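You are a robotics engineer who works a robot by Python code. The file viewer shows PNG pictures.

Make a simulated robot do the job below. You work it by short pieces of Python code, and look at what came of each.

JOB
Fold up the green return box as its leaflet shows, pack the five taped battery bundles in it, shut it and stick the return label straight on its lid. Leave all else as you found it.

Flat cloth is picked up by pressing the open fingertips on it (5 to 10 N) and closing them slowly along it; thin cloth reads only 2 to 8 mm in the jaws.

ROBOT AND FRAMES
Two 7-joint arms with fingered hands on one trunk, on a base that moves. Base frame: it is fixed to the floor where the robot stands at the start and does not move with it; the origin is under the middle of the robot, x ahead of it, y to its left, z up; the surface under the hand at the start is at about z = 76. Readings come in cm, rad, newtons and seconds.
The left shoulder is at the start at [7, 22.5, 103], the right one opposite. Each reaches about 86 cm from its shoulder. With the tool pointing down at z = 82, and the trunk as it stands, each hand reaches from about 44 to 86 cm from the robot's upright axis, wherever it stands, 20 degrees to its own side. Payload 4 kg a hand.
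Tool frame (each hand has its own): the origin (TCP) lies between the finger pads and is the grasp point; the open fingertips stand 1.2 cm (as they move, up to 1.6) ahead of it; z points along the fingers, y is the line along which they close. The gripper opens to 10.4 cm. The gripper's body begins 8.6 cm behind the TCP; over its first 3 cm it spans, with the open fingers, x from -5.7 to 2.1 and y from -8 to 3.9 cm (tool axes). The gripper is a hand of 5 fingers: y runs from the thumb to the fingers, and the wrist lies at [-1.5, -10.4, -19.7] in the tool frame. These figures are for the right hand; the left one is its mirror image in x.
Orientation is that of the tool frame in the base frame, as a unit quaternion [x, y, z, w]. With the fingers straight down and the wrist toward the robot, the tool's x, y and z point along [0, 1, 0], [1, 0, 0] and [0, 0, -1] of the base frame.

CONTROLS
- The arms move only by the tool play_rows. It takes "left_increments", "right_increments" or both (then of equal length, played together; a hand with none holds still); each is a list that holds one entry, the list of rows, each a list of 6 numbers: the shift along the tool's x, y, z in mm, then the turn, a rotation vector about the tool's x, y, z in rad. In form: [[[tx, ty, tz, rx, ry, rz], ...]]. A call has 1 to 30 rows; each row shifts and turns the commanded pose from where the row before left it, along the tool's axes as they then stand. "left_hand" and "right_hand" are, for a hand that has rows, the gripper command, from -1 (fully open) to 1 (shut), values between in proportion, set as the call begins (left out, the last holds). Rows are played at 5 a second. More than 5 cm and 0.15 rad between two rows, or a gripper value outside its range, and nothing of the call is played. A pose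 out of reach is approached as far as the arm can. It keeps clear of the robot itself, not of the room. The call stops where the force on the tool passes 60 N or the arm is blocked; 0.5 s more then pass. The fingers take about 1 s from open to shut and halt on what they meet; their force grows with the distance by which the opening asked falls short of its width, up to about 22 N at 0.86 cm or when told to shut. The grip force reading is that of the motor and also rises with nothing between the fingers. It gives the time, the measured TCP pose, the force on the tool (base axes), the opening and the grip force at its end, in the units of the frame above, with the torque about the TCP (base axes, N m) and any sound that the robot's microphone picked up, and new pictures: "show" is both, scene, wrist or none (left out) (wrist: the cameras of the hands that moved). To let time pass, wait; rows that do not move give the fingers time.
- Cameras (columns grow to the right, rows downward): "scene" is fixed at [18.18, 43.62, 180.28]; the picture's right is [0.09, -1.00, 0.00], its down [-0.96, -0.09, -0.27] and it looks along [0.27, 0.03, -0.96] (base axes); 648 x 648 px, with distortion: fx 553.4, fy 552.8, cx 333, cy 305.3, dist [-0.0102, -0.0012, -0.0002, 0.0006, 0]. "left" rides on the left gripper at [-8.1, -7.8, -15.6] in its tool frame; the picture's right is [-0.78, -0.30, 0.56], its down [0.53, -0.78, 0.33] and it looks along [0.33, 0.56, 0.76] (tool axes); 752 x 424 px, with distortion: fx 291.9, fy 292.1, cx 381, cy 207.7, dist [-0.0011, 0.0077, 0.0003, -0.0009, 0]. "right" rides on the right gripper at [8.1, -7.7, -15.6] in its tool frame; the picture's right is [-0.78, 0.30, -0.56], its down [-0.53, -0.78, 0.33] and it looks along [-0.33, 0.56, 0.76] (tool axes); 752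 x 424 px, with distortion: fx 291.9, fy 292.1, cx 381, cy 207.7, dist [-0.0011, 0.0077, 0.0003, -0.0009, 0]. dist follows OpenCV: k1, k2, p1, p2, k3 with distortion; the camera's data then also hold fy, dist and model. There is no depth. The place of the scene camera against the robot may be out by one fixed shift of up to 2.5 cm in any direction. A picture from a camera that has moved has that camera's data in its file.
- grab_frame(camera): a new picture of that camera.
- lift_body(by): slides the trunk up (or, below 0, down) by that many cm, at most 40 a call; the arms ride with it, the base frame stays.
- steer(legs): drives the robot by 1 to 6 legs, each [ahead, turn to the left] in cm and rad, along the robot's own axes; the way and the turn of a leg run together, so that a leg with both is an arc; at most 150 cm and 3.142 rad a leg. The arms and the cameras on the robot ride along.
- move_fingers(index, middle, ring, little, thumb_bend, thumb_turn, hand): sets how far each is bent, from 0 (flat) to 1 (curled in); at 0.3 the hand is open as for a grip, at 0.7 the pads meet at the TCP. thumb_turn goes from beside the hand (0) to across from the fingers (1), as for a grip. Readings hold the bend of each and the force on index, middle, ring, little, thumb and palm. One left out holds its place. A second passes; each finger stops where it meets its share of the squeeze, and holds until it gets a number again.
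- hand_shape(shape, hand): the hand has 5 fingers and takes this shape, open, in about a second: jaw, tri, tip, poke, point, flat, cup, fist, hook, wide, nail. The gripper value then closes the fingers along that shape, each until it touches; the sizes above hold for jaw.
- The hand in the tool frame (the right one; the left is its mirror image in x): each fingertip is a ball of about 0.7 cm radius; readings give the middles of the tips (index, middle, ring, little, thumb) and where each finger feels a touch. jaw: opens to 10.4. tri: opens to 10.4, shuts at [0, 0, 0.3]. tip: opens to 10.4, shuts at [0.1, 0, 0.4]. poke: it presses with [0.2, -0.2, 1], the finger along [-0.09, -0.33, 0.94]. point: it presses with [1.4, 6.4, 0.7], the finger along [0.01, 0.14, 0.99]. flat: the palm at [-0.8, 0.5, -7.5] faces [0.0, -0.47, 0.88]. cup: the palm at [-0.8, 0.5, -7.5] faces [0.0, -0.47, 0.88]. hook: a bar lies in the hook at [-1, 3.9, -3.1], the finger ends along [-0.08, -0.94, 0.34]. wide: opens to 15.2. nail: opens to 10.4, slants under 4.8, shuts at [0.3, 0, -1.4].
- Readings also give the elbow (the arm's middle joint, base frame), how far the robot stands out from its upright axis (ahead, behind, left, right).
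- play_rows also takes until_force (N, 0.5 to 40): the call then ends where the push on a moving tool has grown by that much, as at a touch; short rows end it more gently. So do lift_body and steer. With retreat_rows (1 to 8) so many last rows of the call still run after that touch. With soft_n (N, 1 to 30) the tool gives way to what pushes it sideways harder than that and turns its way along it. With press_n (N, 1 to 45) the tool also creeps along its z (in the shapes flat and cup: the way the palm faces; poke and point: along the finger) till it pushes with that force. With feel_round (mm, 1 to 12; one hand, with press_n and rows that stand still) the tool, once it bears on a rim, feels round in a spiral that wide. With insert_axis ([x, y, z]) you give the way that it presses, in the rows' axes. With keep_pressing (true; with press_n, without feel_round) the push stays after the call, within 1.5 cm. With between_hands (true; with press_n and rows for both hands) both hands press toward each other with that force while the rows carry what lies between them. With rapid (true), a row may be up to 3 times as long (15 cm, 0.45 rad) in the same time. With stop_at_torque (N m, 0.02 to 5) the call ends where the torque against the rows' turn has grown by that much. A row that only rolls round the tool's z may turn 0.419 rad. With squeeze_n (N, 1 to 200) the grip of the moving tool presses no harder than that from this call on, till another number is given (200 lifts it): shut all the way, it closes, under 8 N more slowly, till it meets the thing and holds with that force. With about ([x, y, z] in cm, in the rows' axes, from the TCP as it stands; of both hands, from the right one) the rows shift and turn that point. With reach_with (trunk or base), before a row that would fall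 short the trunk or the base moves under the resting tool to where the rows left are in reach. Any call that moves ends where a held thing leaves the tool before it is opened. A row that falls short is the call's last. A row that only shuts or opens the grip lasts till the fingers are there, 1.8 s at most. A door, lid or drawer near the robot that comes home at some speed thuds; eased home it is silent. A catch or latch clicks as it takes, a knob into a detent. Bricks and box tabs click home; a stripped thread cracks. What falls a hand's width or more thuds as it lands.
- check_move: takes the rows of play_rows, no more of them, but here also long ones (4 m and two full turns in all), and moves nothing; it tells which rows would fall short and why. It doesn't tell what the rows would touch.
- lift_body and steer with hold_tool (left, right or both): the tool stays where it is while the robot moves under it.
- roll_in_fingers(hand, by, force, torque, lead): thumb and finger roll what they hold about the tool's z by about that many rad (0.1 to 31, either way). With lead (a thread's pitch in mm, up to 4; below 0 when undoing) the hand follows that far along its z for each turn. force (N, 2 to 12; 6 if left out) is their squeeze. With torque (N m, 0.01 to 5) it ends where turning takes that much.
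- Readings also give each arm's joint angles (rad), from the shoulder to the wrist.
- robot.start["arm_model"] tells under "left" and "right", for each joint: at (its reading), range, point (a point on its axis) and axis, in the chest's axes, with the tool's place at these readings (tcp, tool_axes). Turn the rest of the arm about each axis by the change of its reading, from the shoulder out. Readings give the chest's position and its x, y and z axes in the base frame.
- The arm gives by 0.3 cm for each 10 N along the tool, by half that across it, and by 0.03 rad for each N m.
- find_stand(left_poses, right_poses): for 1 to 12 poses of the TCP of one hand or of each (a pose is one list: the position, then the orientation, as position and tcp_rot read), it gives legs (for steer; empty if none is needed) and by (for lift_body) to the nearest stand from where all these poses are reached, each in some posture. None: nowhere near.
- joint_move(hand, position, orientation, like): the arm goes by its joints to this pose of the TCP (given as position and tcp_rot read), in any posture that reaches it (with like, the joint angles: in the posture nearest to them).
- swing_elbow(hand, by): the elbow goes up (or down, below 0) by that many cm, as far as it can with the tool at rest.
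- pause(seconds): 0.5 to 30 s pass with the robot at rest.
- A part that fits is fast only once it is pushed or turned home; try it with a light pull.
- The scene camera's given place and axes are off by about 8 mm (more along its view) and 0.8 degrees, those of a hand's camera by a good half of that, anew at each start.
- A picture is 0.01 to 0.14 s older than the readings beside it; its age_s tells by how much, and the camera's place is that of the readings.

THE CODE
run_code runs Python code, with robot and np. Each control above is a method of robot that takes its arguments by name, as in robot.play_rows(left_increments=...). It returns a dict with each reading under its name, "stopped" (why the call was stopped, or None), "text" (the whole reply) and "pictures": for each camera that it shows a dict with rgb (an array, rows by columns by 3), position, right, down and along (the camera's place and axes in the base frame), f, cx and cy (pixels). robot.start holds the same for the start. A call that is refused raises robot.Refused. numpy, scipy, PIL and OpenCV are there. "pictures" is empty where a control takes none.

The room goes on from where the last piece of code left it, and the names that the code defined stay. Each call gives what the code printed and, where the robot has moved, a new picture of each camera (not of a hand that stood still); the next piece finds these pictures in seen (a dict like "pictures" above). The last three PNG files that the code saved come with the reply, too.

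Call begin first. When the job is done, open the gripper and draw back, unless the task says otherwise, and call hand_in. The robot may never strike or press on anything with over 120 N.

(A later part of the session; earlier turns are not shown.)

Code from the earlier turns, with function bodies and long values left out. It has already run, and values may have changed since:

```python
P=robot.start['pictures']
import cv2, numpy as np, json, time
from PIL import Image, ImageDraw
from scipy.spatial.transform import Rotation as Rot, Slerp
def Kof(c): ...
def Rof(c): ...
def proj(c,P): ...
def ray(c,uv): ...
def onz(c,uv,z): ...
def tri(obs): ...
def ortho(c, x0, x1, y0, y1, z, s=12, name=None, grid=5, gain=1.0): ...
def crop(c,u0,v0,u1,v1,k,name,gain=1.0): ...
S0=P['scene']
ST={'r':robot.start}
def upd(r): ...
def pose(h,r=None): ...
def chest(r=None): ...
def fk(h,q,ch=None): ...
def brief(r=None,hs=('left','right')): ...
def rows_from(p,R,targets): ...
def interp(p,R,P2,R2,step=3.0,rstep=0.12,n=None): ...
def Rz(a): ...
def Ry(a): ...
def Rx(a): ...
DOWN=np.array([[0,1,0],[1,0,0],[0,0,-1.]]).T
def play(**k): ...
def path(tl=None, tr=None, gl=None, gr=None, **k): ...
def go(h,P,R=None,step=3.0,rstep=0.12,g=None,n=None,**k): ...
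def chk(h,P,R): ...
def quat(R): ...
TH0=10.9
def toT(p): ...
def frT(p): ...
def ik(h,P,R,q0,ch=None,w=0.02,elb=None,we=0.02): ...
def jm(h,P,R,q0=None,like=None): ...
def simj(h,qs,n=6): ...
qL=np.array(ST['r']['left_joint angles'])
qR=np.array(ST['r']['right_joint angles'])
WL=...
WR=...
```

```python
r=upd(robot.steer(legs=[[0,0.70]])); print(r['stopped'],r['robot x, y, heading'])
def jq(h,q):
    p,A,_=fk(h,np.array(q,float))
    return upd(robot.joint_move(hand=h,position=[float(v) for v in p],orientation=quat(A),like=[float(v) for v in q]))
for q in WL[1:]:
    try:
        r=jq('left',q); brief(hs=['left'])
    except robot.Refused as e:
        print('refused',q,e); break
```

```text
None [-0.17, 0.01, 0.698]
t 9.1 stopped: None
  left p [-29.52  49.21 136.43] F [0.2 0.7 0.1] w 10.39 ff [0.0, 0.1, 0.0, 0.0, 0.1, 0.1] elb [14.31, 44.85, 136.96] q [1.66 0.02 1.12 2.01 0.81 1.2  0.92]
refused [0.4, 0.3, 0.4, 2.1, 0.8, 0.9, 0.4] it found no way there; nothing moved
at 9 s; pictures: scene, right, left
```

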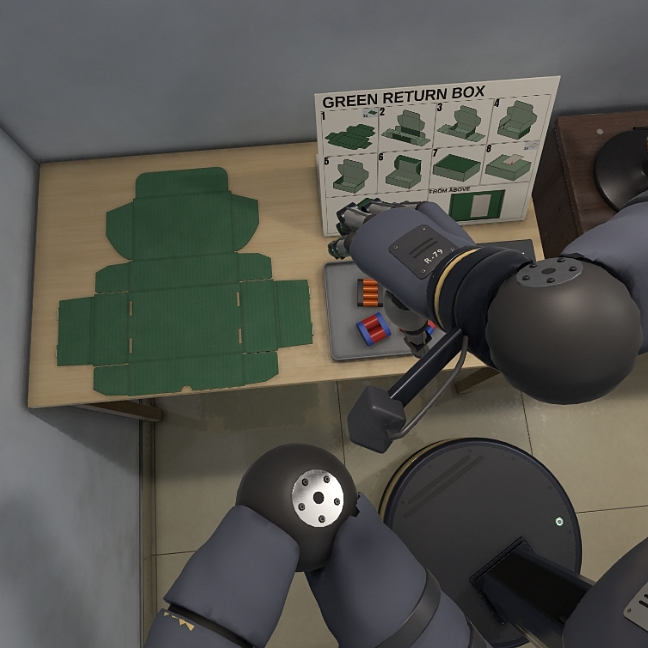

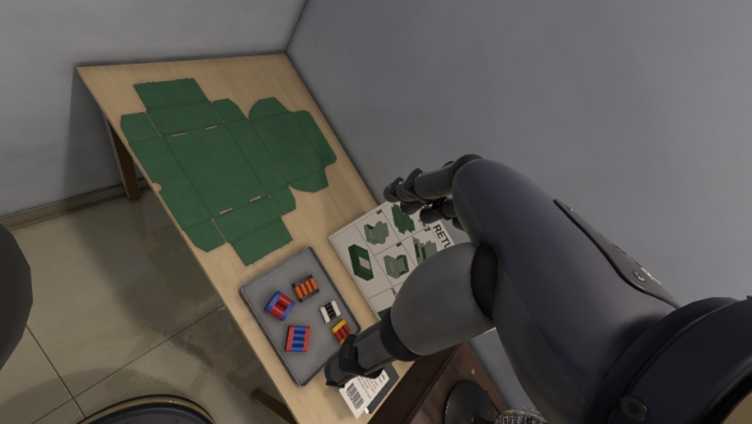

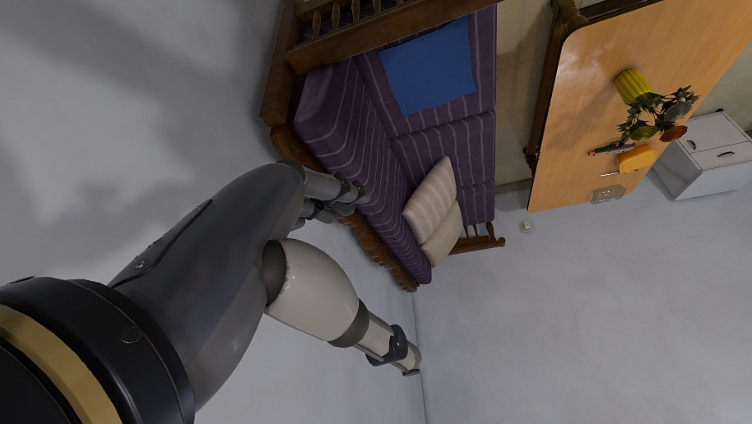

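```python
def qof(h): return np.array(ST['r'][h+'_joint angles'])
def jwalk(h,goal,mx=0.45,tol=0.25,it=12):
    goal=np.array(goal,float)
    for i in range(it):
        q=qof(h); d=goal-q; m=np.abs(d).max()
        if m<tol: return True
        ok=False
        for f in (1,0.5,1.6):
            qq=q+d*min(1,mx*f/m)
            try:
                r=jq(h,qq); ok=True; print(h,'want',qq,'got',qof(h),'tcp',pose(h)[0],'el',r[h+'_elbow'],r['stopped']); break
            except robot.Refused as e: print('refused',qq,e)
        if not ok or r['stopped']: return False
        if m<=mx: return True
for q in WL[2:]:
    if not jwalk('left',q,it=6): break
```

```text
left want [1.21 0.12 0.86 2.04 0.81 1.09 0.73] got [ 2.12 -0.21  1.62  2.04  2.61 -0.93 -1.2 ] tcp [-28.12  48.78 146.68] el [15.74, 35.66, 150.0] None
left want [ 1.7  -0.09  1.32  2.05  2.16 -0.48 -0.81] got [ 2.45 -0.05  1.92  2.05 -1.63  1.26  2.61] tcp [-28.28  55.81 156.22] el [7.19, 35.93, 158.01] None
left want [ 2.07  0.02  1.63  2.06 -1.18  1.19  2.2 ] got [ 2.25  0.04  1.75  2.06 -1.31  1.38  2.26] tcp [-29.37  48.13 154.98] el [8.72, 40.91, 153.37] None
left want [ 1.86  0.1   1.47  2.07 -0.86  1.28  1.87] got [ 2.13  0.09  1.62  2.07 -1.05  1.51  2.03] tcp [-26.95  41.22 154.76] el [9.17, 43.16, 150.26] None
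left want [ 1.71  0.14  1.32  2.08 -0.6   1.36  1.63] got [ 2.04  0.09  1.51  2.08 -0.8   1.59  1.9 ] tcp [-23.39  36.7  153.45] el [10.07, 44.04, 147.68] None
left want [ 1.59  0.15  1.2   2.08 -0.36  1.4   1.49] got [ 1.95  0.05  1.42  2.08 -0.6   1.59  1.85] tcp [-21.02  34.22 151.44] el [11.86, 44.12, 145.64] None
at 23 s; pictures: scene, left
```

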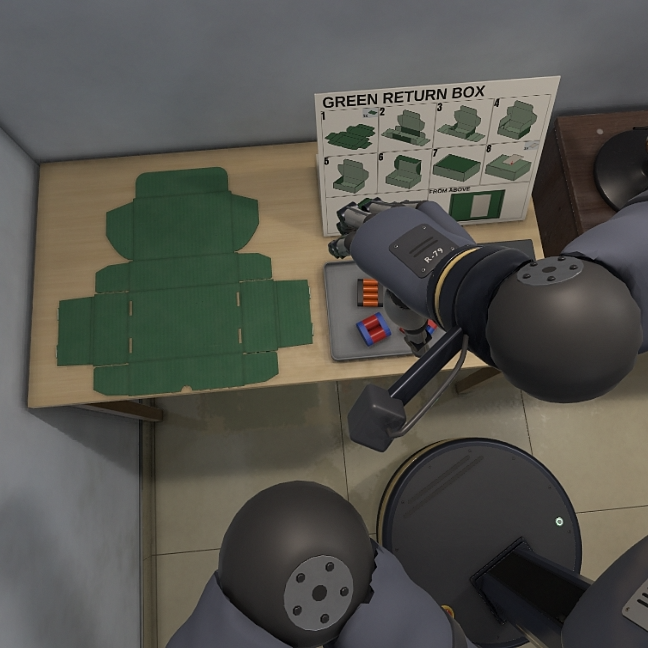

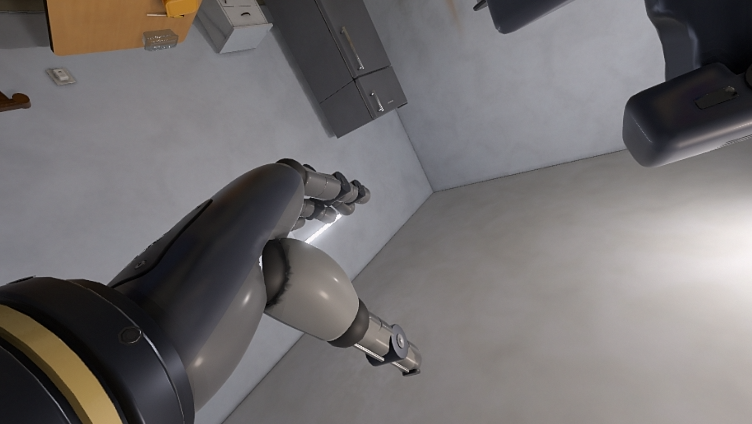

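```python
brief()
q=qof('left'); qq=q.copy(); qq[5]=0.5
p,A,_=fk('left',qq); print(p); print(chk('left',p,A))
qq[5]=1.05; p1,A1,_=fk('left',qq)
t=interp(*pose('left'),p1,A1)+interp(p1,A1,p,A)
r=path(tl=t); brief(hs=['left'])
r=upd(robot.swing_elbow(hand='left',by=-30)); brief(hs=['left']); print(r['text'][:300])
```

```text
t 22.9 stopped: None
  left p [-21.02  34.22 151.44] F [0.  0.9 1.1] w 10.39 ff [0.0, 0.1, 0.1, 0.1, 0.0, 0.1] elb [11.86, 44.12, 145.64] q [ 1.95  0.05  1.42  2.08 -0.6   1.59  1.85]
  right p [ 32.5   39.16 135.6 ] F [-0.5 -0.1 -1.2] w 10.33 ff [0.0, 0.1, 0.1, 0.0, 0.0, 0.0] elb [42.2, 6.28, 148.53] q [ 2.04  0.06 -1.42  1.49 -1.75  1.7  -1.73]
[-38.25  49.14 147.93]
every row is in reach
left fingertips at the last pose, as now bent (base frame): [[-42.1, 48.1, 143.6], [-42.5, 49.8, 143.7], [-42.6, 51.5, 143.4], [-41.2, 53.3, 142.6], [-34.8, 49.5, 152.7]]
t 25.4 stopped: None
  left p [-38.35  49.29 147.93] F [-0.3  0.  -0.5] w 10.39 ff [0.0, 0.1, 0.0, 0.0, 0.1, 0.1] elb [10.83, 42.49, 149.24] q [ 2.09  0.04  1.5   2.08 -0.84  0.59  2.04]
t 28.1 stopped: None
  left p [-38.33  49.24 147.9 ] F [0.  1.  0.2] w 10.39 ff [0.0, 0.0, 0.1, 0.1, 0.1, 0.0] elb [3.25, 49.97, 120.82] q [1.11 0.39 0.99 2.08 1.2  0.88 0.34]
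t: 28.1
left_position: [-38.33, 49.24, 147.9]
left_tcp_rot: [-0.258, -0.351, 0.685, 0.584]
left_contact_force: [0.0, 1.0, 0.2]
left_moment: [0.03, -0.02, 0.01]
left_grip_width: 10.39
left_grasp_force: 0.1
left_shape: jaw
left_bend: [0.3, 0.3, 0.3, 0.3, 0.3, 0.97]
left_finger forces: [0.0, 0.0, 0.1,
at 28 s; pictures: scene, left
```

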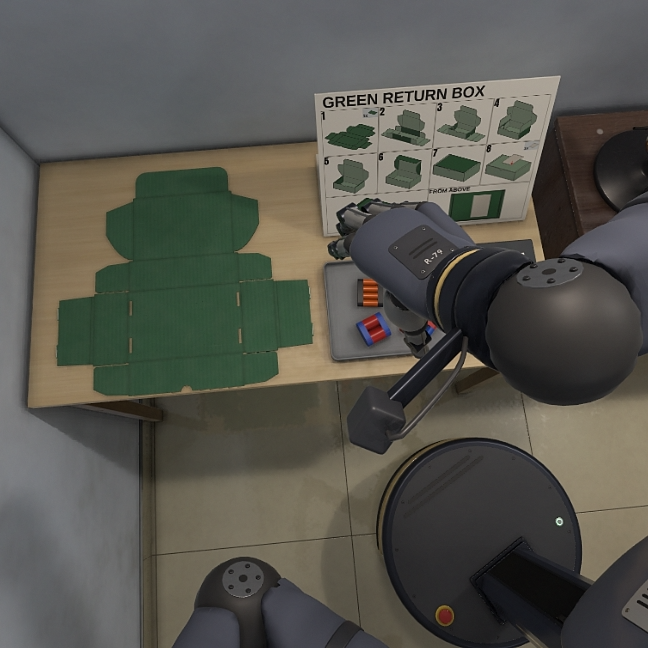

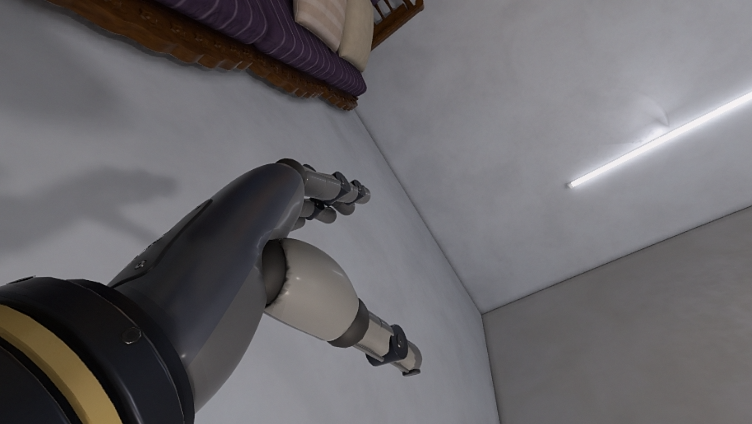

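```python
def jrows(h,goal,frac=1.0,**k):
    q=qof(h); goal=q+(np.array(goal,float)-q)*frac
    n=max(2,int(np.abs(goal-q).sum()/0.08))
    p0,A0,_=fk(h,q); pm,Am=pose(h)
    t=[fk(h,q+(goal-q)*i/n)[:2] for i in range(1,n+1)]
    # thin out
    out=[];last=(pm,Am)
    for i,(p,A) in enumerate(t):
        nx=t[i+1] if i+1<len(t) else None
        if nx is None or np.linalg.norm(nx[0]-last[0])>4 or Rot.from_matrix(last[1].T@nx[1]).magnitude()>0.135:
            out.append((p,A)); last=(p,A)
    r=path(tl=out,**k) if h=='left' else path(tr=out,**k)
    print(h,'want',goal,'got',qof(h),'tcp',pose(h)[0],'el',r[h+'_elbow'],r['stopped'])
    return np.abs(goal-qof(h)).max()
simj('left',[qof('left'),WL[3]],4)
e=jrows('left',WL[3],0.4)
if e<0.5: e=jrows('left',WL[3],0.5)
```

```text
left [1.11 0.39 0.99 2.08 1.2  0.88 0.34] tcp [-38.32  49.17 147.96] wr [-17.08  54.95 143.95] el [  2.89  50.   120.67]
left [0.86 0.35 0.76 2.11 0.98 0.61 0.31] tcp [-23.23  53.11 159.12] wr [ -8.75  55.57 142.24] el [  1.2   46.89 114.12]
left [0.61 0.32 0.54 2.14 0.75 0.34 0.27] tcp [ -2.97  57.82 159.08] wr [ -0.73  54.73 137.03] el [ -1.72  42.65 108.42]
left [0.35 0.28 0.32 2.17 0.53 0.07 0.24] tcp [ 15.64  59.54 147.62] wr [  5.55  51.61 129.29] el [ -5.7   37.43 104.04]
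left [ 0.1   0.25  0.1   2.2   0.3  -0.2   0.2 ] tcp [ 27.29  55.93 129.06] wr [  9.18  45.85 120.65] el [-10.5   31.47 101.38]
left want [0.71 0.33 0.63 2.13 0.84 0.45 0.28] got [0.67 0.38 0.6  2.13 0.96 0.49 0.18] tcp [-11.09  56.05 160.63] el [-2.45, 44.68, 110.16] None
left want [0.38 0.32 0.35 2.17 0.63 0.15 0.19] got [0.37 0.36 0.34 2.17 0.81 0.17 0.04] tcp [ 12.43  59.2  150.45] el [-7.2, 39.41, 104.87] None
at 33 s; pictures: scene, left
```

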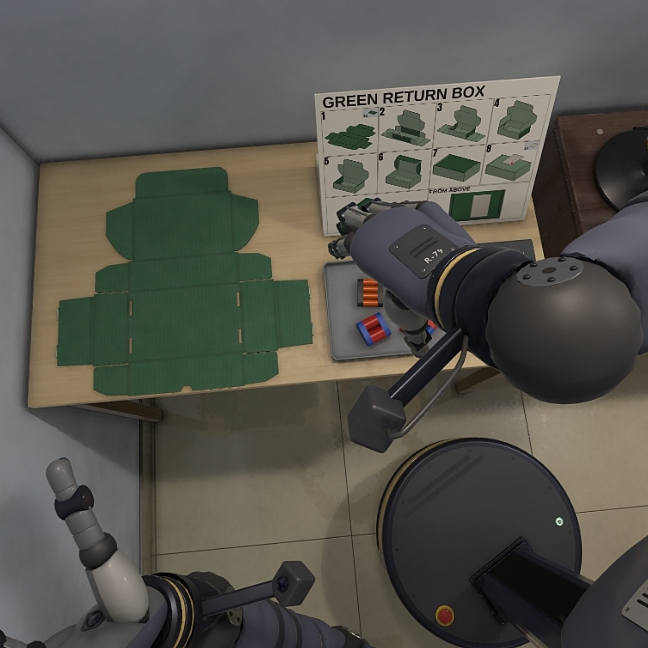

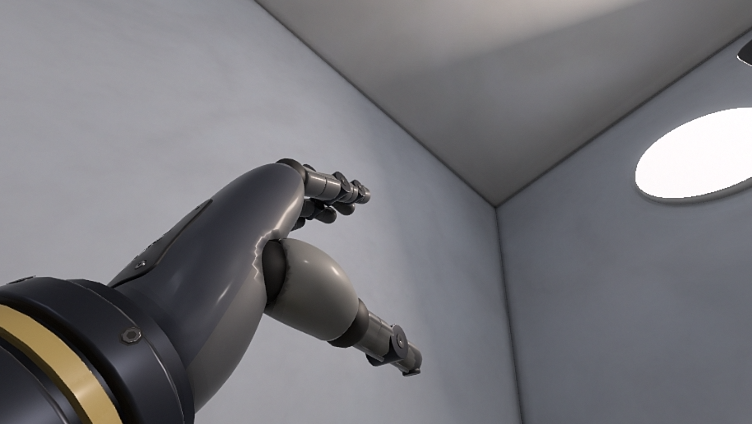

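```python
e=jrows('left',[0.1,0.42,0.2,2.2,0.5,-0.5,0.1])
if e<0.6: e=jrows('left',[0.0,0.3,0.1,2.25,0.2,-1.5,0.1])
r=upd(robot.swing_elbow(hand='right',by=-20)); brief()
```

```text
left want [ 0.1   0.42  0.2   2.2   0.5  -0.5   0.1 ] got [ 0.11  0.34  0.24  2.2   0.6  -0.54 -0.06] tcp [ 24.69  60.08 125.  ] el [-12.2, 34.16, 102.3] None
left want [ 0.    0.3   0.1   2.25  0.2  -1.5   0.1 ] got [ 0.    0.32  0.09  2.25  0.21 -1.5   0.12] tcp [ 16.81  53.08 100.94] el [-14.23, 31.12, 101.48] None
t 40.3 stopped: None
  left p [ 16.81  53.05 100.96] F [ 0.3 -0.1  0.3] w 10.39 ff [0.0, 0.0, 0.0, 0.0, 0.0, 0.1] elb [-13.96, 31.4, 102.05] q [-0.    0.32  0.09  2.25  0.21 -1.49  0.12]
  right p [ 32.46  39.16 135.58] F [ 0.  -0.3 -0.6] w 10.33 ff [0.0, 0.0, 0.1, 0.0, 0.0, 0.0] elb [42.47, 10.32, 139.99] q [ 1.75 -0.04 -1.06  1.5  -2.13  2.   -1.85]
at 40 s; pictures: scene, left
```

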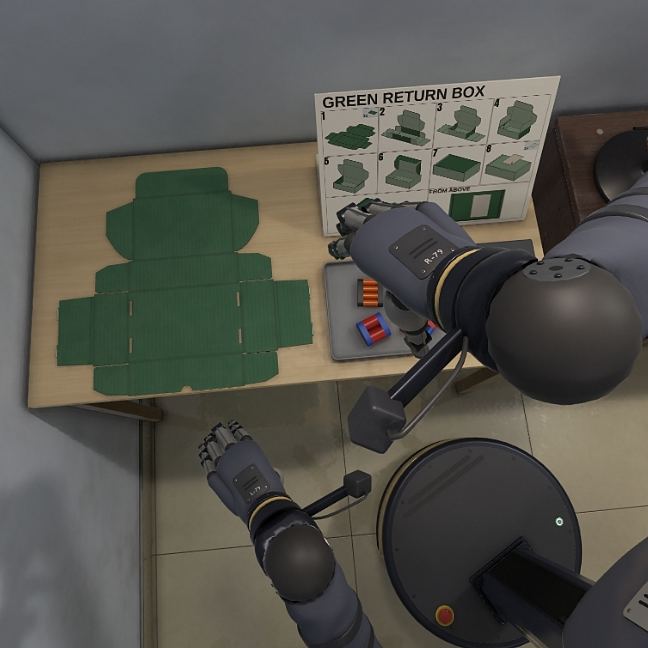

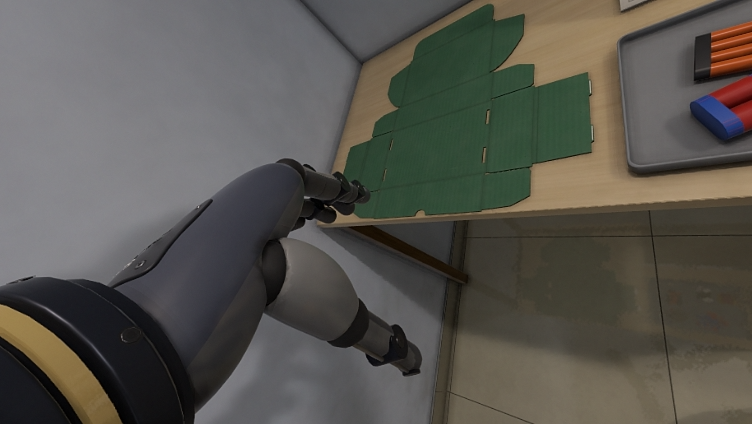

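```python
L1=seen['left']
g1=[0.5,0.15,-0.35,2.0,-0.8,0.6,-0.7]; g2=[0.1,0.25,-0.1,2.2,-0.2,-0.4,-0.1]; g3=[0.0,0.25,0.0,2.25,0.1,-1.5,0.1]
simj('right',[qof('right'),g1,g2,g3],3)
e=jrows('right',g1,0.4)
if e<0.5: e=jrows('right',g1,0.5)
```

```text
right [ 1.75 -0.04 -1.06  1.5  -2.13  2.   -1.85] tcp [ 32.45  39.   135.55] wr [ 25.43  31.14 155.27] el [ 42.41  10.21 139.83]
right [ 1.33  0.02 -0.82  1.66 -1.69  1.54 -1.47] tcp [ 19.03  39.29 133.31] wr [ 33.04  28.85 147.27] el [ 44.1    8.46 126.61]
right [ 0.92  0.09 -0.59  1.83 -1.25  1.07 -1.08] tcp [ 20.89  34.75 143.07] wr [ 39.65  24.02 137.32] el [ 41.68   3.18 114.37]
right [ 0.5   0.15 -0.35  2.   -0.8   0.6  -0.7 ] tcp [ 38.36  29.03 144.34] wr [ 43.29  16.18 126.71] el [ 35.79  -5.07 105.32]
right [ 0.5   0.15 -0.35  2.   -0.8   0.6  -0.7 ] tcp [ 38.36  29.03 144.34] wr [ 43.29  16.18 126.71] el [ 35.79  -5.07 105.32]
right [ 0.37  0.18 -0.27  2.07 -0.6   0.27 -0.5 ] tcp [ 48.35  26.75 140.57] wr [ 43.76  12.59 123.88] el [ 33.61  -8.51 103.46]
right [ 0.23  0.22 -0.18  2.13 -0.4  -0.07 -0.3 ] tcp [ 55.87  23.8  132.83] wr [ 43.76   8.85 121.44] el [ 31.27 -12.08 102.17]
right [ 0.1   0.25 -0.1   2.2  -0.2  -0.4  -0.1 ] tcp [ 59.42  20.21 122.86] wr [ 43.32   5.05 119.47] el [ 28.83 -15.72 101.48]
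right [ 0.1   0.25 -0.1   2.2  -0.2  -0.4  -0.1 ] tcp [ 59.42  20.21 122.86] wr [ 43.32   5.05 119.47] el [ 28.83 -15.72 101.48]
right [ 0.07  0.25 -0.07  2.22 -0.1  -0.77 -0.03] tcp [ 60.4   17.54 114.28] wr [ 43.29   3.96 119.13] el [ 28.06 -16.45 101.34]
right [ 0.03  0.25 -0.03  2.23  0.   -1.13  0.03] tcp [ 58.08  13.85 106.2 ] wr [ 43.24   2.87 118.82] el [ 27.29 -17.18 101.24]
right [-0.    0.25  0.    2.25  0.1  -1.5   0.1 ] tcp [53.02  9.27 99.91] wr [ 43.15   1.77 118.53] el [ 26.52 -17.91 101.17]
right want [ 1.25  0.03 -0.77  1.7  -1.6   1.44 -1.39] got [ 1.34  0.12 -0.89  1.7  -1.49  1.32 -1.4 ] tcp [ 17.87  38.58 134.99] el [46.17, 6.37, 126.56] None
right want [ 0.92  0.13 -0.62  1.85 -1.15  0.96 -1.05] got [ 0.98  0.21 -0.71  1.85 -1.04  0.86 -1.1 ] tcp [ 21.8   34.54 144.04] el [44.79, 0.95, 116.19] None
at 46 s; pictures: scene, right
```

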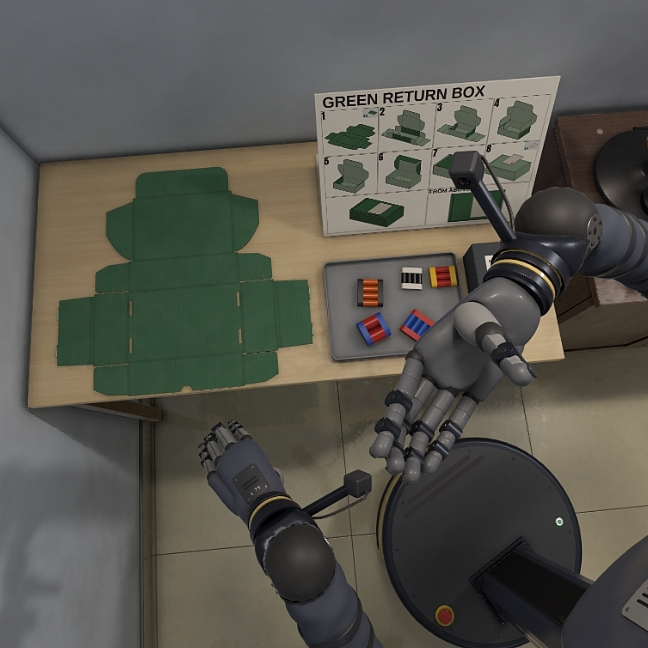

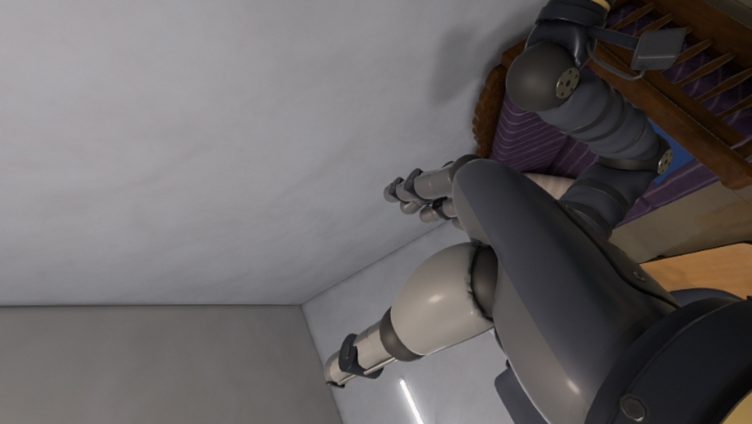

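```python
g2=[0.1,0.2,-0.3,2.2,-0.2,-0.4,-0.1]; g3=[0.0,0.2,-0.25,2.25,0.1,-1.3,0.1]
e=jrows('right',g1)
if e<0.5: e=jrows('right',g2)
if e<0.5: e=jrows('right',g3)
brief()
```

```text
right want [ 0.5   0.15 -0.35  2.   -0.8   0.6  -0.7 ] got [ 0.53  0.22 -0.41  2.   -0.66  0.55 -0.81] tcp [ 38.35  29.38 144.02] el [37.67, -5.91, 106.11] None
right want [ 0.1  0.2 -0.3  2.2 -0.2 -0.4 -0.1] got [ 0.09  0.16 -0.28  2.2  -0.13 -0.4  -0.2 ] tcp [ 51.48  27.57 120.51] el [26.69, -13.15, 100.58] None
right want [ 0.    0.2  -0.25  2.25  0.1  -1.3   0.1 ] got [ 0.    0.22 -0.26  2.25  0.11 -1.29  0.11] tcp [ 45.95  19.71 100.39] el [25.84, -16.44, 100.52] None
t 54.3 stopped: None
  left p [ 16.86  53.05 100.97] F [-0.6  0.2 -0.6] w 10.39 ff [0.0, 0.0, 0.1, 0.0, 0.0, 0.0] elb [-13.99, 31.16, 101.63] q [ 0.    0.31  0.09  2.25  0.21 -1.5   0.12]
  right p [ 45.95  19.71 100.39] F [-0.1 -0.2 -0.3] w 10.38 ff [0.0, 0.1, 0.0, 0.1, 0.1, 0.0] elb [25.84, -16.44, 100.52] q [ 0.    0.22 -0.26  2.25  0.11 -1.29  0.11]
at 54 s; pictures: scene, right
```

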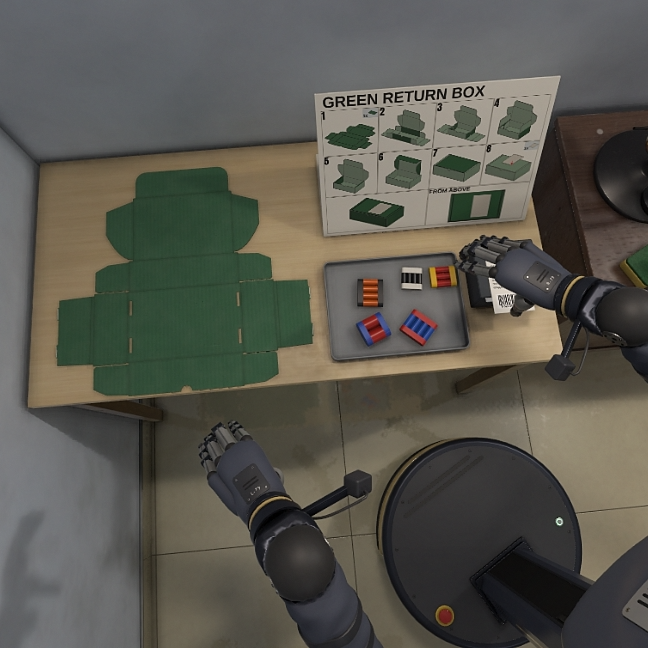

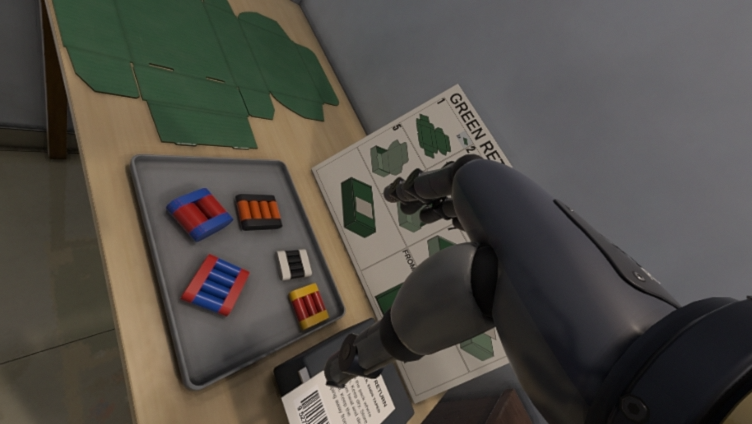

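```python
S1=seen['scene']; R1=seen['right']
CAMT={'right':(np.array([8.1,-7.7,-15.6]),np.array([[-0.78,0.30,-0.56],[-0.53,-0.78,0.33],[-0.33,0.56,0.76]])),
      'left':(np.array([-8.1,-7.8,-15.6]),np.array([[-0.78,-0.30,0.56],[0.53,-0.78,0.33],[0.33,0.56,0.76]]))}
for h,c in (('right',R1),('left',L1)):
    pass
p,A=pose('right'); CAMT['right']=(A.T@(R1['position']-p),Rof(R1)@A)
print(CAMT['right'])
def vcam(h,P,R):
    c=dict(R1); o,M=CAMT[h]; c['position']=P+R@o; W=M@R.T; c['right'],c['down'],c['along']=W; return c
# leaflet corners
R0=P['right']
print(tri([(S0,(316,94)),(R1,(459,85))]), tri([(S0,(324,236)),(R1,(313,169))]),tri([(S0,(560,76)),(R0,(445,53))]),tri([(S0,(524,220)),(R0,(334,209))]))
```

```text
(array([  8.44,  -7.95, -15.5 ]), array([[-0.78,  0.3 , -0.56],
       [-0.53, -0.78,  0.33],
       [-0.33,  0.56,  0.76]]))
(array([ 76.67,  51.04, 101.89]), [1.309005773029763, 1.3090057730297677]) (array([62.89, 49.39, 73.83]), [0.7303144624566509, 0.730314462456645]) (array([ 83.1 ,   9.96, 102.11]), [1.796846568617407, 1.7968465686174298]) (array([77.76,  2.6 , 59.06]), [1.1790285653810533, 1.1790285653810308])
at 54 s; pictures: none, as the robot has not moved
```

```python
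LC=np.array([[76.7,51,102],[84,10,102],[70,8.5,76],[62,49.5,76]])
best=[]
for yaw in range(-30,31,10):
  for pit in (0,10,20,30):
    for roll in (-40,-30,-20,-10,0):
      R=Rz(yaw)@Ry(-pit)@Rx(roll)@DOWN
      for x in (46,50,54):
        for y in (15,20,25,30):
          for z in (95,100,105):
            Pp=np.array([x,y,z],float); c=vcam('right',Pp,R)
            uv=proj(c,LC)
            if uv[:,0].min()>0 and uv[:,0].max()<440 and uv[:,1].min()>0 and uv[:,1].max()<424 and uv[2,0]<380:
                best.append((cv2.contourArea(uv.astype(np.float32)),yaw,pit,roll,x,y,z,uv.round()))
best.sort(key=lambda t:-t[0])
for b in best[:6]: print(b)
```

```text
(77784.34050255912, -10, 30, 0, 54, 30, 105, array([[159.,  28.],
       [429., 189.],
       [358., 335.],
       [  4., 316.]]))
(76308.8919360019, 30, 30, -30, 54, 30, 105, array([[297.,  52.],
       [422., 288.],
       [273., 410.],
       [  3., 165.]]))
(75387.86520704172, 30, 30, -20, 54, 20, 105, array([[263.,  10.],
       [426., 248.],
       [276., 373.],
       [  6., 126.]]))
(73977.40095107495, 20, 30, -10, 54, 20, 105, array([[229.,   8.],
       [434., 225.],
       [308., 364.],
       [  7., 172.]]))
(73328.25636883282, 10, 30, 0, 54, 20, 105, array([[190.,  18.],
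       [437., 205.],
       [335., 356.],
       [ 11., 224.]]))
(71334.65299302405, 20, 30, -20, 54, 30, 105, array([[276.,  44.],
       [438., 262.],
       [312., 390.],
       [ 20., 206.]]))
at 54 s; pictures: none, as the robot has not moved
```

```python
r=go('right',[52,22,106],Rz(5)@Ry(-30)@DOWN); brief(hs=['right'])
c=robot.grab_frame(camera='right')['pictures']['right']; R2=c
print(proj(c,LC))
```

```text
t 56.4 stopped: None
  right p [ 51.93  22.15 105.95] F [-0.9 -0.3  0.5] w 10.38 ff [0.1, 0.1, 0.0, 0.1, 0.0, 0.0] elb [31.18, -7.79, 102.24] q [ 0.32  0.14 -0.66  2.01 -0.8  -1.68  0.98]
[[180.11  23.19]
 [426.88 198.61]
 [336.19 343.74]
 [ 12.27 238.4 ]]
at 56 s; pictures: scene, right
```

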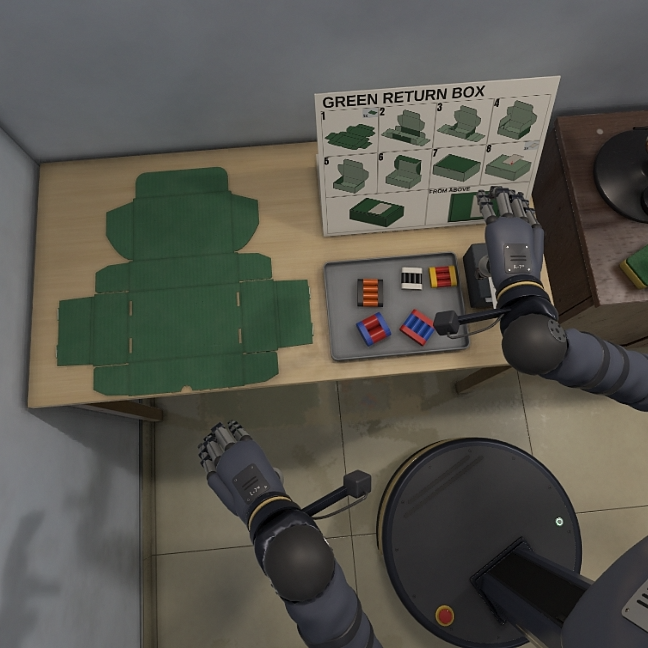

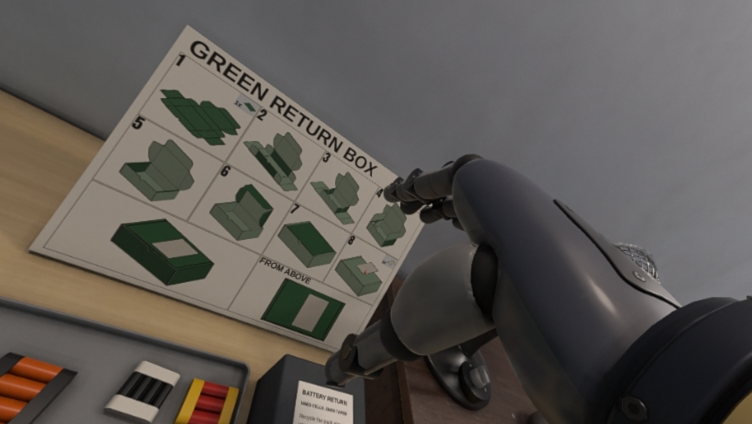

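```python
def rect(c,pts,name,W=1260,H=890,gain=1.4):
    M=cv2.getPerspectiveTransform(np.float32(pts),np.float32([[0,0],[W,0],[W,H],[0,H]]))
    im=cv2.warpPerspective(np.ascontiguousarray(c['rgb']),M,(W,H),flags=cv2.INTER_CUBIC)
    Image.fromarray(np.clip(im*float(gain),0,255).astype(np.uint8)).save(name)
rect(R2,[(187,25),(431,201),(341,354),(29,251)],'a.png')
rect(R0,[(40,-260),(445,53),(334,209),(11,66)],'b.png')
```

```text
at 56 s; pictures: a.png, b.png
```

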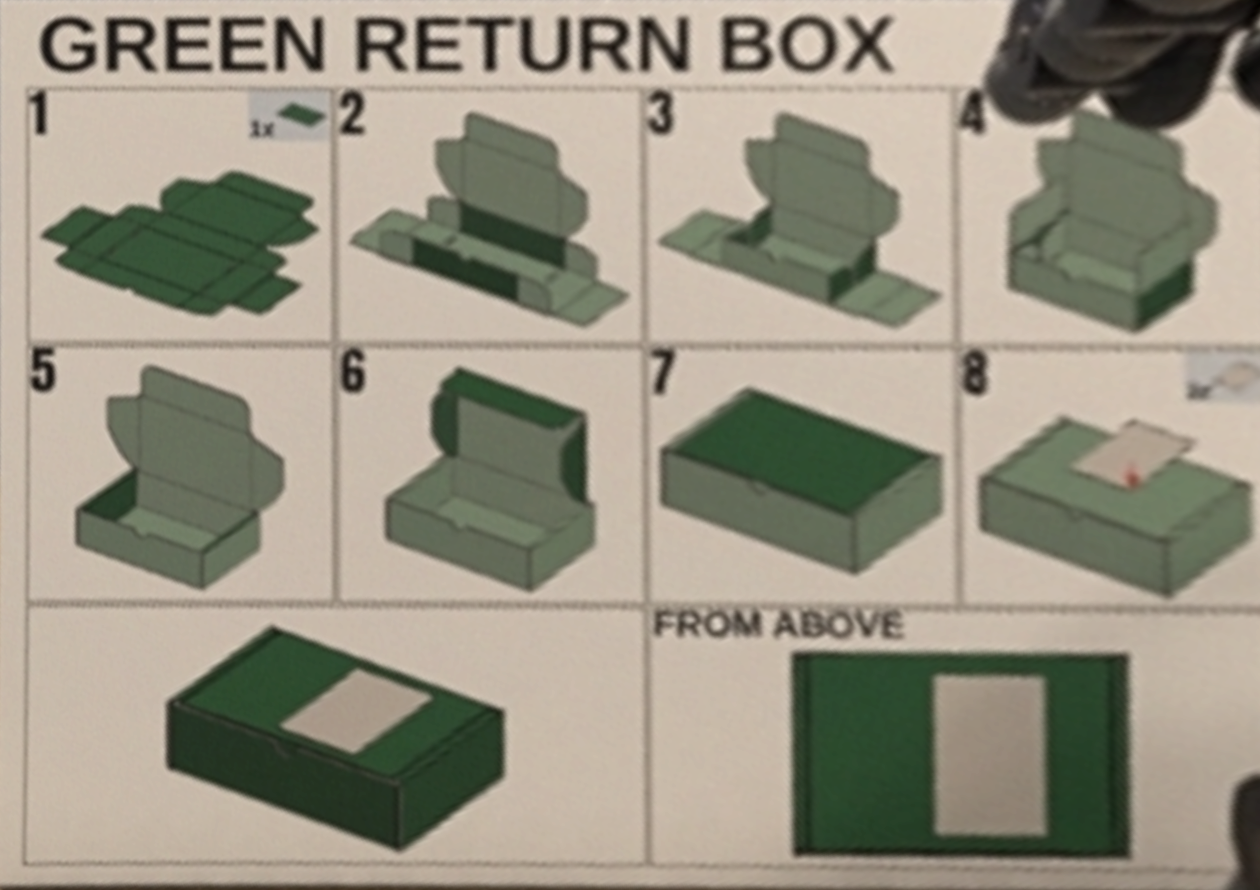

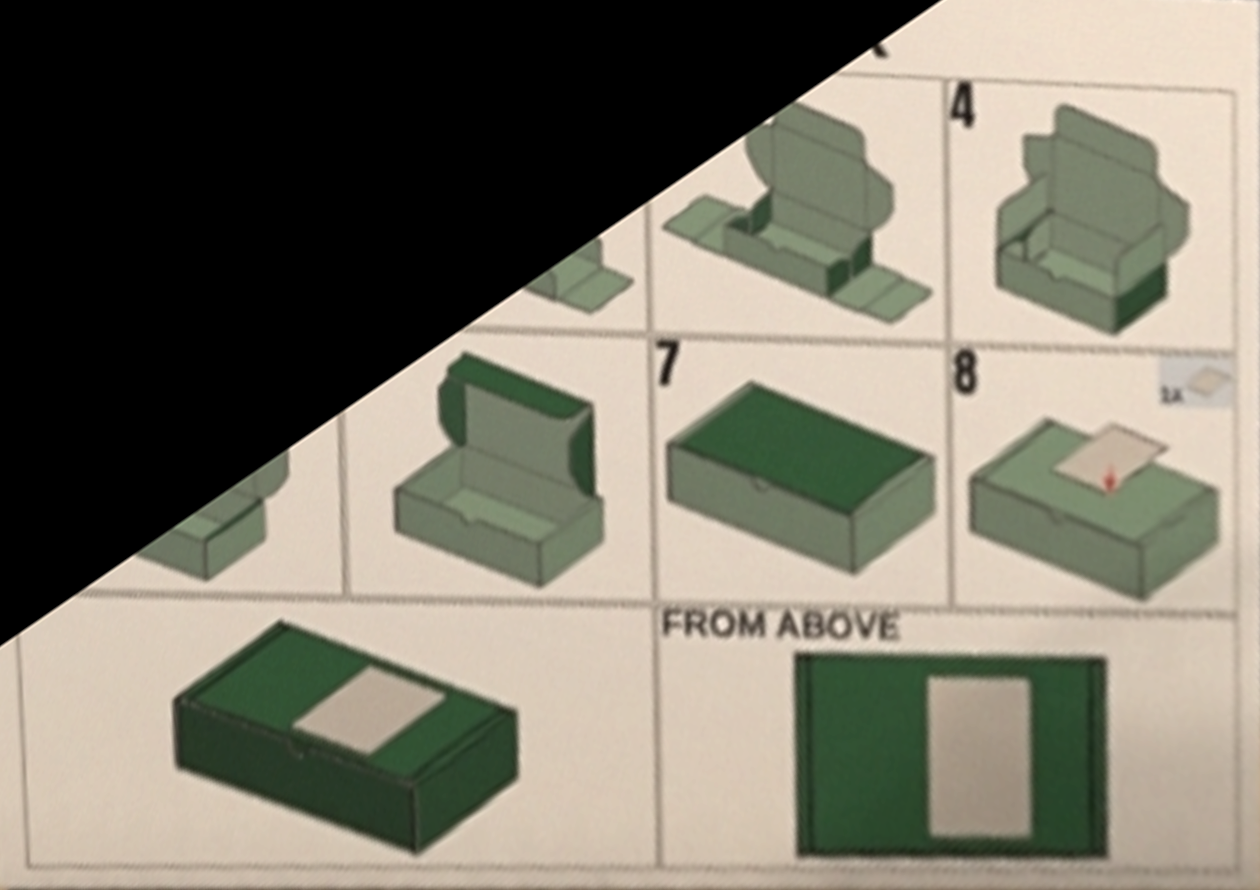

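```python
r=upd(robot.lift_body(by=8))
gt=[-0.45,0.15,-0.05,2.2,0.0,-1.8,0.0]
for h in ('right','left'):
    simj(h,[qof(h),gt],3)
```

```text
right [ 0.33  0.14 -0.67  2.01 -0.79 -1.69  0.99] tcp [ 52.02  22.14 113.95] wr [ 33.28  19.12 125.79] el [ 31.33  -7.81 110.42]
right [ 0.07  0.15 -0.46  2.07 -0.53 -1.72  0.66] tcp [ 47.15  13.52 102.5 ] wr [ 34.95  13.42 121.25] el [ 25.45 -13.25 108.45]
right [-0.19  0.15 -0.26  2.14 -0.26 -1.76  0.33] tcp [39.88  3.84 95.22] wr [ 35.42   6.31 117.  ] el [ 19.36 -18.91 108.55]
right [-0.45  0.15 -0.05  2.2   0.   -1.8  -0.  ] tcp [31.91 -6.03 92.18] wr [ 34.56  -1.86 114.  ] el [ 13.46 -24.43 110.77]
left [ 0.    0.31  0.09  2.25  0.2  -1.5   0.12] tcp [ 16.88  53.12 108.98] wr [  7.5   44.68 127.46] el [-14.02  31.   109.7 ]
left [-0.15  0.26  0.04  2.23  0.14 -1.6   0.08] tcp [ 12.02  47.09 101.2 ] wr [  7.05  41.87 122.39] el [-16.55  26.54 109.22]
left [-0.3   0.2  -0.    2.22  0.07 -1.7   0.04] tcp [ 6.18 40.05 95.53] wr [  5.98  38.37 117.84] el [-19.12  22.01 109.58]
left [-0.45  0.15 -0.05  2.2   0.   -1.8   0.  ] tcp [-0.21 32.42 92.17] wr [  4.37  34.29 114.  ] el [-21.6   17.53 110.78]
at 58 s; pictures: scene, right, left
```

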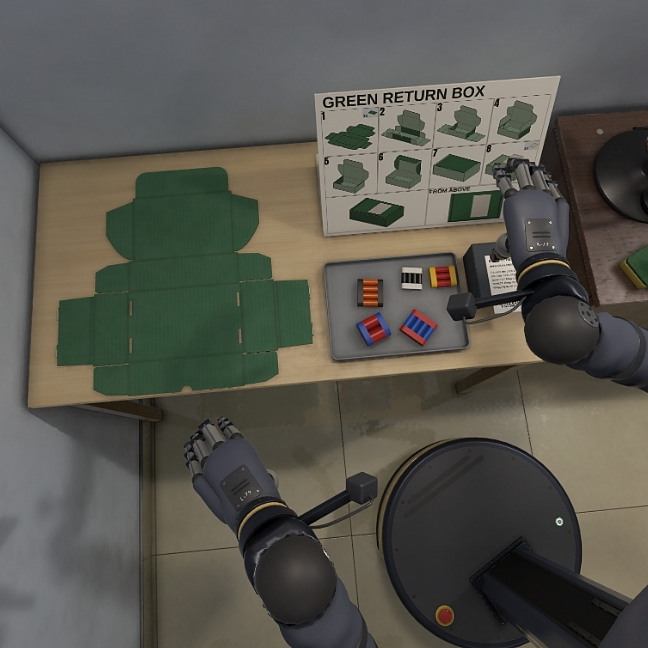

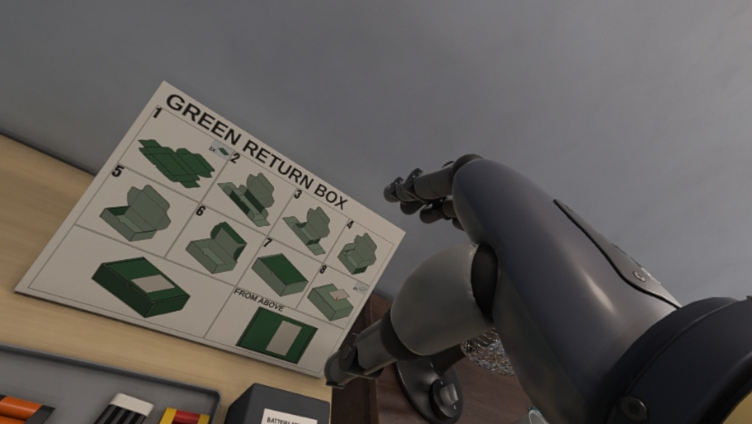

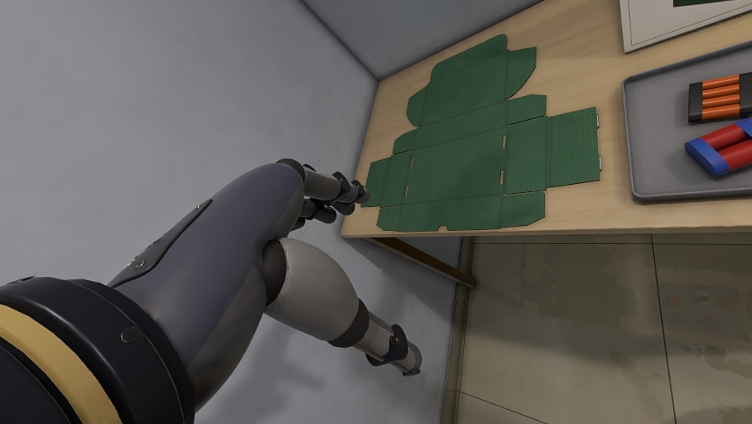

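```python
for h in ('right','left'):
    zs=[fk(h,qof(h)+(np.array(gt)-qof(h))*k/10)[0][2] for k in range(11)]
    if min(zs)>90: jrows(h,gt)
print(ST['r']['stands out'])
```

```text
right want [-0.45  0.15 -0.05  2.2   0.   -1.8   0.  ] got [-0.39  0.52 -0.28  2.2   0.27 -1.74  0.4 ] tcp [31.78 -6.12 92.18] el [23.0, -30.87, 113.75] None
left want [-0.45  0.15 -0.05  2.2   0.   -1.8   0.  ] got [-0.44  0.28 -0.13  2.21  0.09 -1.81  0.14] tcp [-0.28 32.41 92.36] el [-23.5, 20.81, 111.39] None
[30.4, 27.0, 37.7, 45.7]
at 63 s; pictures: scene, right, left
```

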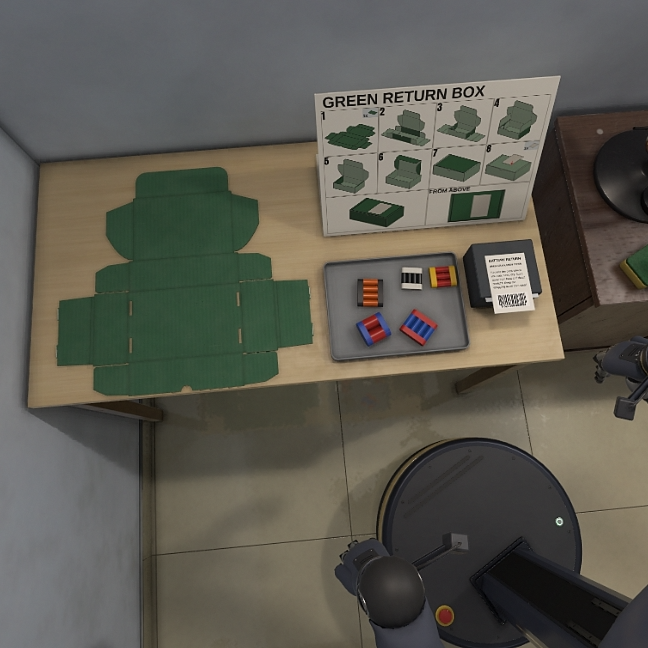

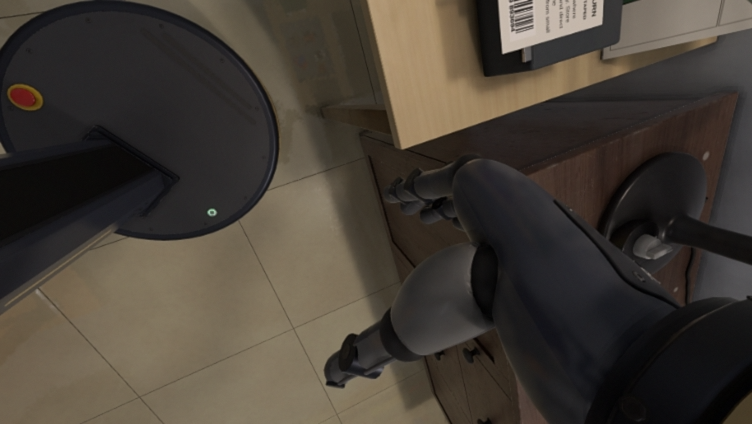

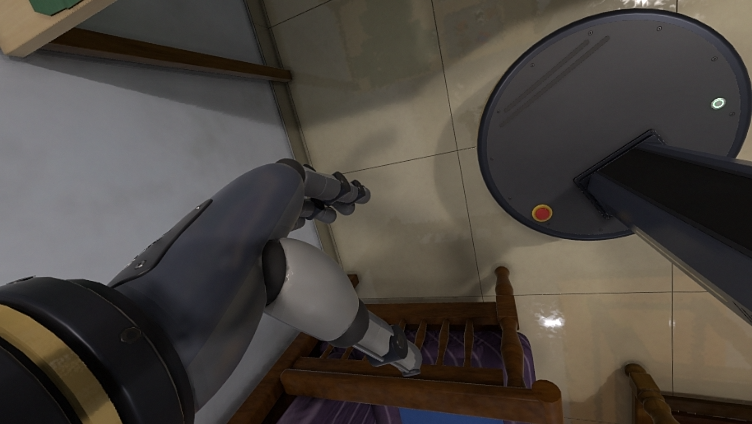

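```python
S2=seen['scene']; c=seen['left']
for uv in [(503,270),(352,278),(632,366),(290,77)]:
    p=onz(c,uv,0); print(uv,p,toT(p))
def base_pose():
    x,y,h=ST['r']['robot x, y, heading']; return np.array([x,y]),h
def wrap(a): return (a+np.pi)%(2*np.pi)-np.pi
goal=frT([-38,-48,0])[:2]; b,h=base_pose(); d=goal-b; a=np.arctan2(d[1],d[0])
print(goal,np.degrees(a),np.linalg.norm(d))
r=upd(robot.steer(legs=[[0,float(wrap(a-h))],[float(np.linalg.norm(d)),0],[0,float(wrap(np.radians(TH0+12)-a))]]))
print(r['stopped'],r['robot x, y, heading']); brief()
```

```text
(503, 270) [-51.68  17.82   0.  ] [-87.99 -68.   -76.  ]
(352, 278) [-63.1   82.98   0.  ] [-86.89  -1.85 -76.  ]
(632, 366) [-86.45 -27.68   0.  ] [-130.74 -106.1   -76.  ]
(290, 77) [25.66 99.6   0.  ] [  3.41  -2.31 -76.  ]
[-6.37 46.91] 97.5279788157611 47.30810329601704
None [-6.72, 46.28, 0.409]
t 71.7 stopped: None
  left p [ 2.58 77.41 92.41] F [-0.2 -0.7  0. ] w 10.39 ff [0.0, 0.1, 0.0, 0.1, 0.0, 0.0] elb [-22.95, 73.24, 111.34] q [-0.43  0.28 -0.13  2.21  0.1  -1.81  0.14]
  right p [22.36 31.37 92.15] F [-0.3  0.1  0.3] w 10.38 ff [0.0, 0.1, 0.1, 0.0, 0.0, 0.0] elb [6.88, 10.16, 113.45] q [-0.39  0.52 -0.28  2.2   0.27 -1.74  0.4 ]
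at 72 s; pictures: scene, right, left
```

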